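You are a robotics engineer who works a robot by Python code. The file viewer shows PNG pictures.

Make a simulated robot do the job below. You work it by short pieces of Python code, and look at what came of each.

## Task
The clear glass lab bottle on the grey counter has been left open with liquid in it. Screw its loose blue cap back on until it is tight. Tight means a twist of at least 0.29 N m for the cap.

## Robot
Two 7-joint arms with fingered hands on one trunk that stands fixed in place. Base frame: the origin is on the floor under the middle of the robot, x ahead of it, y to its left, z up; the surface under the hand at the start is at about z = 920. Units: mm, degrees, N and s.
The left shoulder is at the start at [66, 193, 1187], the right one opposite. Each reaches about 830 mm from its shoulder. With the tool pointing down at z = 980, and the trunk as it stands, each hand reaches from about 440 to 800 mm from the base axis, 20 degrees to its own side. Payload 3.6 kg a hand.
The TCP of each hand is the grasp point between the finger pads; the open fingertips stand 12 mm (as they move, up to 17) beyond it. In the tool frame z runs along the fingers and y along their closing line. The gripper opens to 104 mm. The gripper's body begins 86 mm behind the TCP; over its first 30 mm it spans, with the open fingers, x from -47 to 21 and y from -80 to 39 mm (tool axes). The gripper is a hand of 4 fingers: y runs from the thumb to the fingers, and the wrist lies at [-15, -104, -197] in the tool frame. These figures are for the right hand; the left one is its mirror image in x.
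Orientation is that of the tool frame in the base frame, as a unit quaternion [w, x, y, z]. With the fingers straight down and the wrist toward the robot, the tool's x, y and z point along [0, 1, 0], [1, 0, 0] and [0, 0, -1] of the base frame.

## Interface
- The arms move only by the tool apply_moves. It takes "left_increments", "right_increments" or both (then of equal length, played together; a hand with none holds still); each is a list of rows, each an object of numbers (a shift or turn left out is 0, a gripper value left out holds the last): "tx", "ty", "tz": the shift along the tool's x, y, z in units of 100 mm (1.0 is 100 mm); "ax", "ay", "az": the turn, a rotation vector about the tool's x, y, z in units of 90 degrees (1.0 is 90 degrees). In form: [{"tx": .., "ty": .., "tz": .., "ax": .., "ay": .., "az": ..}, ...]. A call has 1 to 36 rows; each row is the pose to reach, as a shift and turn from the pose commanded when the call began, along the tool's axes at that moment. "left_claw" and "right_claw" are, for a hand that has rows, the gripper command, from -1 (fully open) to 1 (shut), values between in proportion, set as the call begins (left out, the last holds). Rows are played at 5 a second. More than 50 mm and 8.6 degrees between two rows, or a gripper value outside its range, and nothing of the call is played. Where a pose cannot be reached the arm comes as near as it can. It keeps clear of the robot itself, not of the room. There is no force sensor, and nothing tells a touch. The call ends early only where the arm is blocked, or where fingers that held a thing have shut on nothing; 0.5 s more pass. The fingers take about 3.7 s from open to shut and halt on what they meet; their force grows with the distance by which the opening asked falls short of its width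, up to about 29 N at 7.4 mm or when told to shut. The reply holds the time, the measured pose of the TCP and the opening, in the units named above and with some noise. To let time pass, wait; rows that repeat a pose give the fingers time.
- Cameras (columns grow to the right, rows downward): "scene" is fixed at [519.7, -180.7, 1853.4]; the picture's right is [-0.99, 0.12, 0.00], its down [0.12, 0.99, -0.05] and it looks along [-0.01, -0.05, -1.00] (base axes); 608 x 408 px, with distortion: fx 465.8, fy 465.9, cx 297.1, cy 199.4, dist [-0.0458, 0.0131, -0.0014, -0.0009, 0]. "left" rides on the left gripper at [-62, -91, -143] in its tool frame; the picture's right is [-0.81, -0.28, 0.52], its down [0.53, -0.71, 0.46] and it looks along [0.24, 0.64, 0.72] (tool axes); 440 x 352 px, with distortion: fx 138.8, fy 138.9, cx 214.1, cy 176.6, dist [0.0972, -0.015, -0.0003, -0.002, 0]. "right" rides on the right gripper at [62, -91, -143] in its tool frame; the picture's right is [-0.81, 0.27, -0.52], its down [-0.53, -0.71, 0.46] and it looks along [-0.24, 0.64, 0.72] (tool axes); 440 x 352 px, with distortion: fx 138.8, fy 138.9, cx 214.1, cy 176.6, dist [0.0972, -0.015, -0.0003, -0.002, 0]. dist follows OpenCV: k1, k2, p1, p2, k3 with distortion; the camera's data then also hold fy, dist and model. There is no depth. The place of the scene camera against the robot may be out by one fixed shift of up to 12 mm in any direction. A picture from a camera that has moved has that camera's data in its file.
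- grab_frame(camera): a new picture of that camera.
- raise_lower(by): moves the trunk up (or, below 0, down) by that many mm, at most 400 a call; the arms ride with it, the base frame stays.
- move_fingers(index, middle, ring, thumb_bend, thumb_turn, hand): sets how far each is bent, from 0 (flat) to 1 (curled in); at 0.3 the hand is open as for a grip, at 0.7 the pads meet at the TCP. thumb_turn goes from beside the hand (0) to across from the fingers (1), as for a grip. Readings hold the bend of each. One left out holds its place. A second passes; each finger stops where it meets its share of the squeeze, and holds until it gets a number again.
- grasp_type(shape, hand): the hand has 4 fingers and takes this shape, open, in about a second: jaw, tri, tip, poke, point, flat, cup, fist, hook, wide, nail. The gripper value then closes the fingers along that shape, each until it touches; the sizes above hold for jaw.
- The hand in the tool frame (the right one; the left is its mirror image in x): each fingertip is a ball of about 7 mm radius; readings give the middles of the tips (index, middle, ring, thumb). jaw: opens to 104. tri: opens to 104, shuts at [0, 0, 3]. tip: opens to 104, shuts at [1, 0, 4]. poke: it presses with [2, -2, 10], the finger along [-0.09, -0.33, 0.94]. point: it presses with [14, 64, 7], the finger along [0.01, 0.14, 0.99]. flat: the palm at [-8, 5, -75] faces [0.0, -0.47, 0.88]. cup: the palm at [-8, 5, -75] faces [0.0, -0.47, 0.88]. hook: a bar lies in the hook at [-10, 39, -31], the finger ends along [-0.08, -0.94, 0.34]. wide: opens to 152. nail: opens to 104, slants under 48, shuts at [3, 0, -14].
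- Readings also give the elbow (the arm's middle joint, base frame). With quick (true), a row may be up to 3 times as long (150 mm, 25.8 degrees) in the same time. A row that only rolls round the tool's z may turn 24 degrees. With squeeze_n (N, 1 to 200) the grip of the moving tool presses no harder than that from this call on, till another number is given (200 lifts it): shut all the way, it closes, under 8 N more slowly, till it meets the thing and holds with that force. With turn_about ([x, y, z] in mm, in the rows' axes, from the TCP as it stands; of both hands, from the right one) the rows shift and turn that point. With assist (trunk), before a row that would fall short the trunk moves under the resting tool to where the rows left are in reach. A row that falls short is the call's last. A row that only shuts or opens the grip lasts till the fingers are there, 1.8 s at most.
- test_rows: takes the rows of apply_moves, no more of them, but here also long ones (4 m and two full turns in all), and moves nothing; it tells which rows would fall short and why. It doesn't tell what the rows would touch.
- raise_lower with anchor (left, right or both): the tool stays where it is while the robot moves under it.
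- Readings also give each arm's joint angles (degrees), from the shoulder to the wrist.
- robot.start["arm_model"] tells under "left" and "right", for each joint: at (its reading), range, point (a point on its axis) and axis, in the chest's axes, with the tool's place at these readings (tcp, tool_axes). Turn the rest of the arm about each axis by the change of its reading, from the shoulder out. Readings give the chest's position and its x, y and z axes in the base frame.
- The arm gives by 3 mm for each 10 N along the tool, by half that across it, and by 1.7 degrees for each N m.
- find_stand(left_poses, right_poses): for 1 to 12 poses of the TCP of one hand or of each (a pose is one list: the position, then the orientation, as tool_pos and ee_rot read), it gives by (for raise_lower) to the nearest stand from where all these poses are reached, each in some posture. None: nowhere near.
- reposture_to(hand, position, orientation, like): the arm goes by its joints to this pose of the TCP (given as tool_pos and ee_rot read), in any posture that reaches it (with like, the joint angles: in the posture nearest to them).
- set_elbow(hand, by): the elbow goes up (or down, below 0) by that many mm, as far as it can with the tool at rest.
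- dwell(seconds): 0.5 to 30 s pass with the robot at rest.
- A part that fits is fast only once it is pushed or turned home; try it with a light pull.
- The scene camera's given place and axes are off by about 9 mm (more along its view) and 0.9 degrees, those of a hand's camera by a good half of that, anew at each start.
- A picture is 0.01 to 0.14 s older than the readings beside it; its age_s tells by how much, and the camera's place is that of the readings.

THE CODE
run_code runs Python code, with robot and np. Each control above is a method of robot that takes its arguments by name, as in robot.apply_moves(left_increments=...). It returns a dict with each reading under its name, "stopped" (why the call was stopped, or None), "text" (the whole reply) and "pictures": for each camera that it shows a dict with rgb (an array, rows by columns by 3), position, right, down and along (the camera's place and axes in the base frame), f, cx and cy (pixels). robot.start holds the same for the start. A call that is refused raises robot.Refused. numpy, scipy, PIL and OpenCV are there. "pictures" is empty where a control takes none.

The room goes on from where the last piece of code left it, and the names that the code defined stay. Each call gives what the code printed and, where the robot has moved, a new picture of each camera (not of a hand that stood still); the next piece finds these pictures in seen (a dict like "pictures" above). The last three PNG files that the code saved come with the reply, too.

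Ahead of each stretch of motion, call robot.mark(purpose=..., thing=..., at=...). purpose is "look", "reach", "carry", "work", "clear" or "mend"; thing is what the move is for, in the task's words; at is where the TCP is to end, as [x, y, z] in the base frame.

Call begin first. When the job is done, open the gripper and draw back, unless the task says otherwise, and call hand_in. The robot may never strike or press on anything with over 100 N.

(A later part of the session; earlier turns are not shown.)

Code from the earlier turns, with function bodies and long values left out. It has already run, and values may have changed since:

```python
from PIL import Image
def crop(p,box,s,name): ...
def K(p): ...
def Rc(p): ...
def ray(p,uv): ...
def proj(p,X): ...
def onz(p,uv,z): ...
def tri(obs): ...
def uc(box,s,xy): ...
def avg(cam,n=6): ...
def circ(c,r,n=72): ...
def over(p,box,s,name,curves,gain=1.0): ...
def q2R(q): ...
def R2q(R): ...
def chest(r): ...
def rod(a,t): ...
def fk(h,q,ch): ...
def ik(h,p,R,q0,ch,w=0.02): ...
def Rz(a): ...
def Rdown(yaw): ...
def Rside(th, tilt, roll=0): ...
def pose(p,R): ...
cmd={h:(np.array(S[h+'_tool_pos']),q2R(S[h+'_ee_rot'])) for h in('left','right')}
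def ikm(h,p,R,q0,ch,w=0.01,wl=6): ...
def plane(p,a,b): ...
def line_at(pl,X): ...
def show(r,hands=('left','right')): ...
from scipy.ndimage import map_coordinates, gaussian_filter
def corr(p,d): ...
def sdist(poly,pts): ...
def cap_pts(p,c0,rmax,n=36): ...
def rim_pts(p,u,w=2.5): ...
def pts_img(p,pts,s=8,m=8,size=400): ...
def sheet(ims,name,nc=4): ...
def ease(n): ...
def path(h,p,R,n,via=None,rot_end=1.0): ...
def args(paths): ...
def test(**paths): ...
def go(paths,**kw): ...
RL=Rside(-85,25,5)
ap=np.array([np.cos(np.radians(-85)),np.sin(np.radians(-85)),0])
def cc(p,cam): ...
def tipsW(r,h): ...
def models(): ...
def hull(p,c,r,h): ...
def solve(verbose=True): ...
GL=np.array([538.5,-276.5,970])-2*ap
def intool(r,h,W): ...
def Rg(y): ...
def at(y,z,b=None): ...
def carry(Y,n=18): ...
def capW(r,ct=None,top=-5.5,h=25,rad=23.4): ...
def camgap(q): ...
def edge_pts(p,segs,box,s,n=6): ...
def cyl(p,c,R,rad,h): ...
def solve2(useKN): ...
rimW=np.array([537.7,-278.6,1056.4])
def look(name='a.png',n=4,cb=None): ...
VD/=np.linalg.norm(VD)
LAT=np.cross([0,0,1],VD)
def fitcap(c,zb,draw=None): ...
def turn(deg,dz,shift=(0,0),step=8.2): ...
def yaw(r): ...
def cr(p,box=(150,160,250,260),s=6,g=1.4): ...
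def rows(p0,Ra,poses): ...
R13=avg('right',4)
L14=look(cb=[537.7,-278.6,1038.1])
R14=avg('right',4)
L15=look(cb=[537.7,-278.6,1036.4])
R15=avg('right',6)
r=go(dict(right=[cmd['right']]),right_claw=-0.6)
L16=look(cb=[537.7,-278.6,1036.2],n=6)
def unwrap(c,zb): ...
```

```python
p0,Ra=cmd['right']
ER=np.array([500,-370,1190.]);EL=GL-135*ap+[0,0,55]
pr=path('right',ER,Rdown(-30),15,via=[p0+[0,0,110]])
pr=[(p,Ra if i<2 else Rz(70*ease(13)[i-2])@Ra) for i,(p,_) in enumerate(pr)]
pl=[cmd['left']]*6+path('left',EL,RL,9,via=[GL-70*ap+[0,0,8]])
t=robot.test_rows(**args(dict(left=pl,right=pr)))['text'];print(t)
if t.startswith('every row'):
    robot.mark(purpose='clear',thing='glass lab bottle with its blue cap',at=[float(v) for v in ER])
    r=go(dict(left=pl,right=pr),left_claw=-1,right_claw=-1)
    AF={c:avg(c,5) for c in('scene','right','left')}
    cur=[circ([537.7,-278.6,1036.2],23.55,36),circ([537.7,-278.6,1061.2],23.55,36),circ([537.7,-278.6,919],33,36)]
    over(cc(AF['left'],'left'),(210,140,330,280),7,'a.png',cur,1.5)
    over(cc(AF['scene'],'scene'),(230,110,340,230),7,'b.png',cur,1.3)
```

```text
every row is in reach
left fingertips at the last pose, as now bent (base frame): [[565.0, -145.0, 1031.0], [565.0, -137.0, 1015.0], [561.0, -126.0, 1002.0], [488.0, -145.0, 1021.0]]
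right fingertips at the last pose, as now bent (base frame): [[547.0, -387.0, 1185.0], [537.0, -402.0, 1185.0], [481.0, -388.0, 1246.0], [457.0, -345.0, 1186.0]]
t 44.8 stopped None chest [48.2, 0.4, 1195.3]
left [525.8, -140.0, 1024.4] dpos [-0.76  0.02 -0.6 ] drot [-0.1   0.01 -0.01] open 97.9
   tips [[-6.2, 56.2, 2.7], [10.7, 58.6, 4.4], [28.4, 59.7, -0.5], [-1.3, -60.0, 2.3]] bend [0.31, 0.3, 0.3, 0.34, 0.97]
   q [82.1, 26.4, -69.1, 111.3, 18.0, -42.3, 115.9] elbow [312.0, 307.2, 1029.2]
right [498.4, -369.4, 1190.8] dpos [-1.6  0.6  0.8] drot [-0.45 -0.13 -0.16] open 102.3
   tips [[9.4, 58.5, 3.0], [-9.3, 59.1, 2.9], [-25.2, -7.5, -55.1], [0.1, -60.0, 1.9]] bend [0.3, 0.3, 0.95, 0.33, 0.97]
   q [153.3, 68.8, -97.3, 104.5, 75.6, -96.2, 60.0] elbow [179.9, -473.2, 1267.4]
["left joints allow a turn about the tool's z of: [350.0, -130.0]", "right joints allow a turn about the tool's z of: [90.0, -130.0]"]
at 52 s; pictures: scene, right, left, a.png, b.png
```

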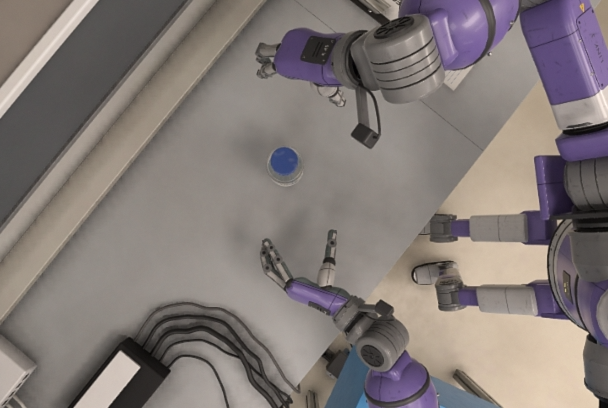

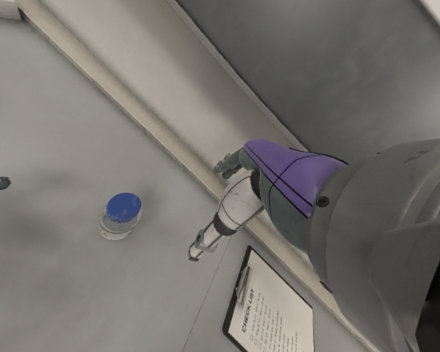

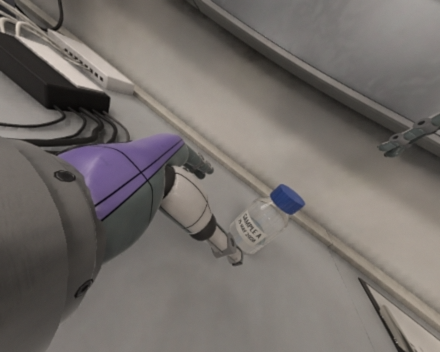

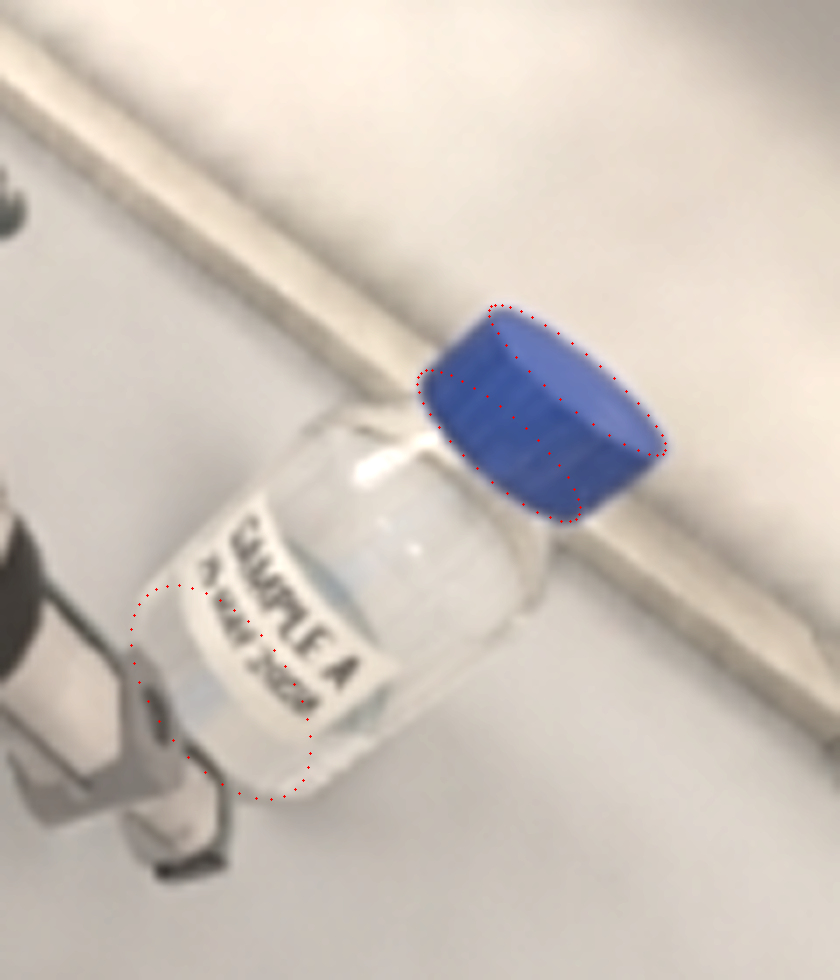

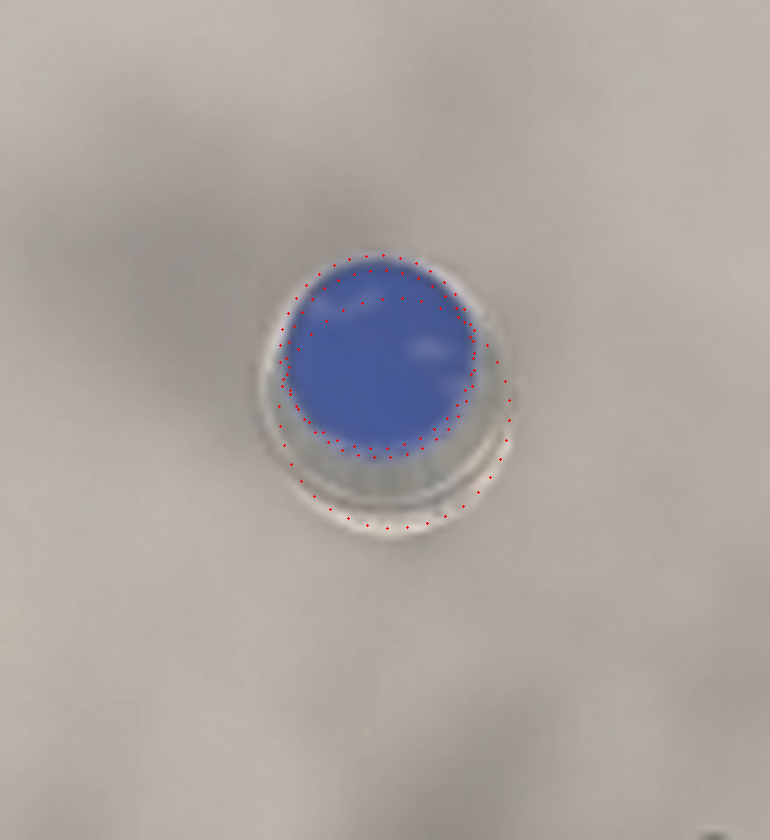

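Request:
hand_in()

```text
Handed in.
```

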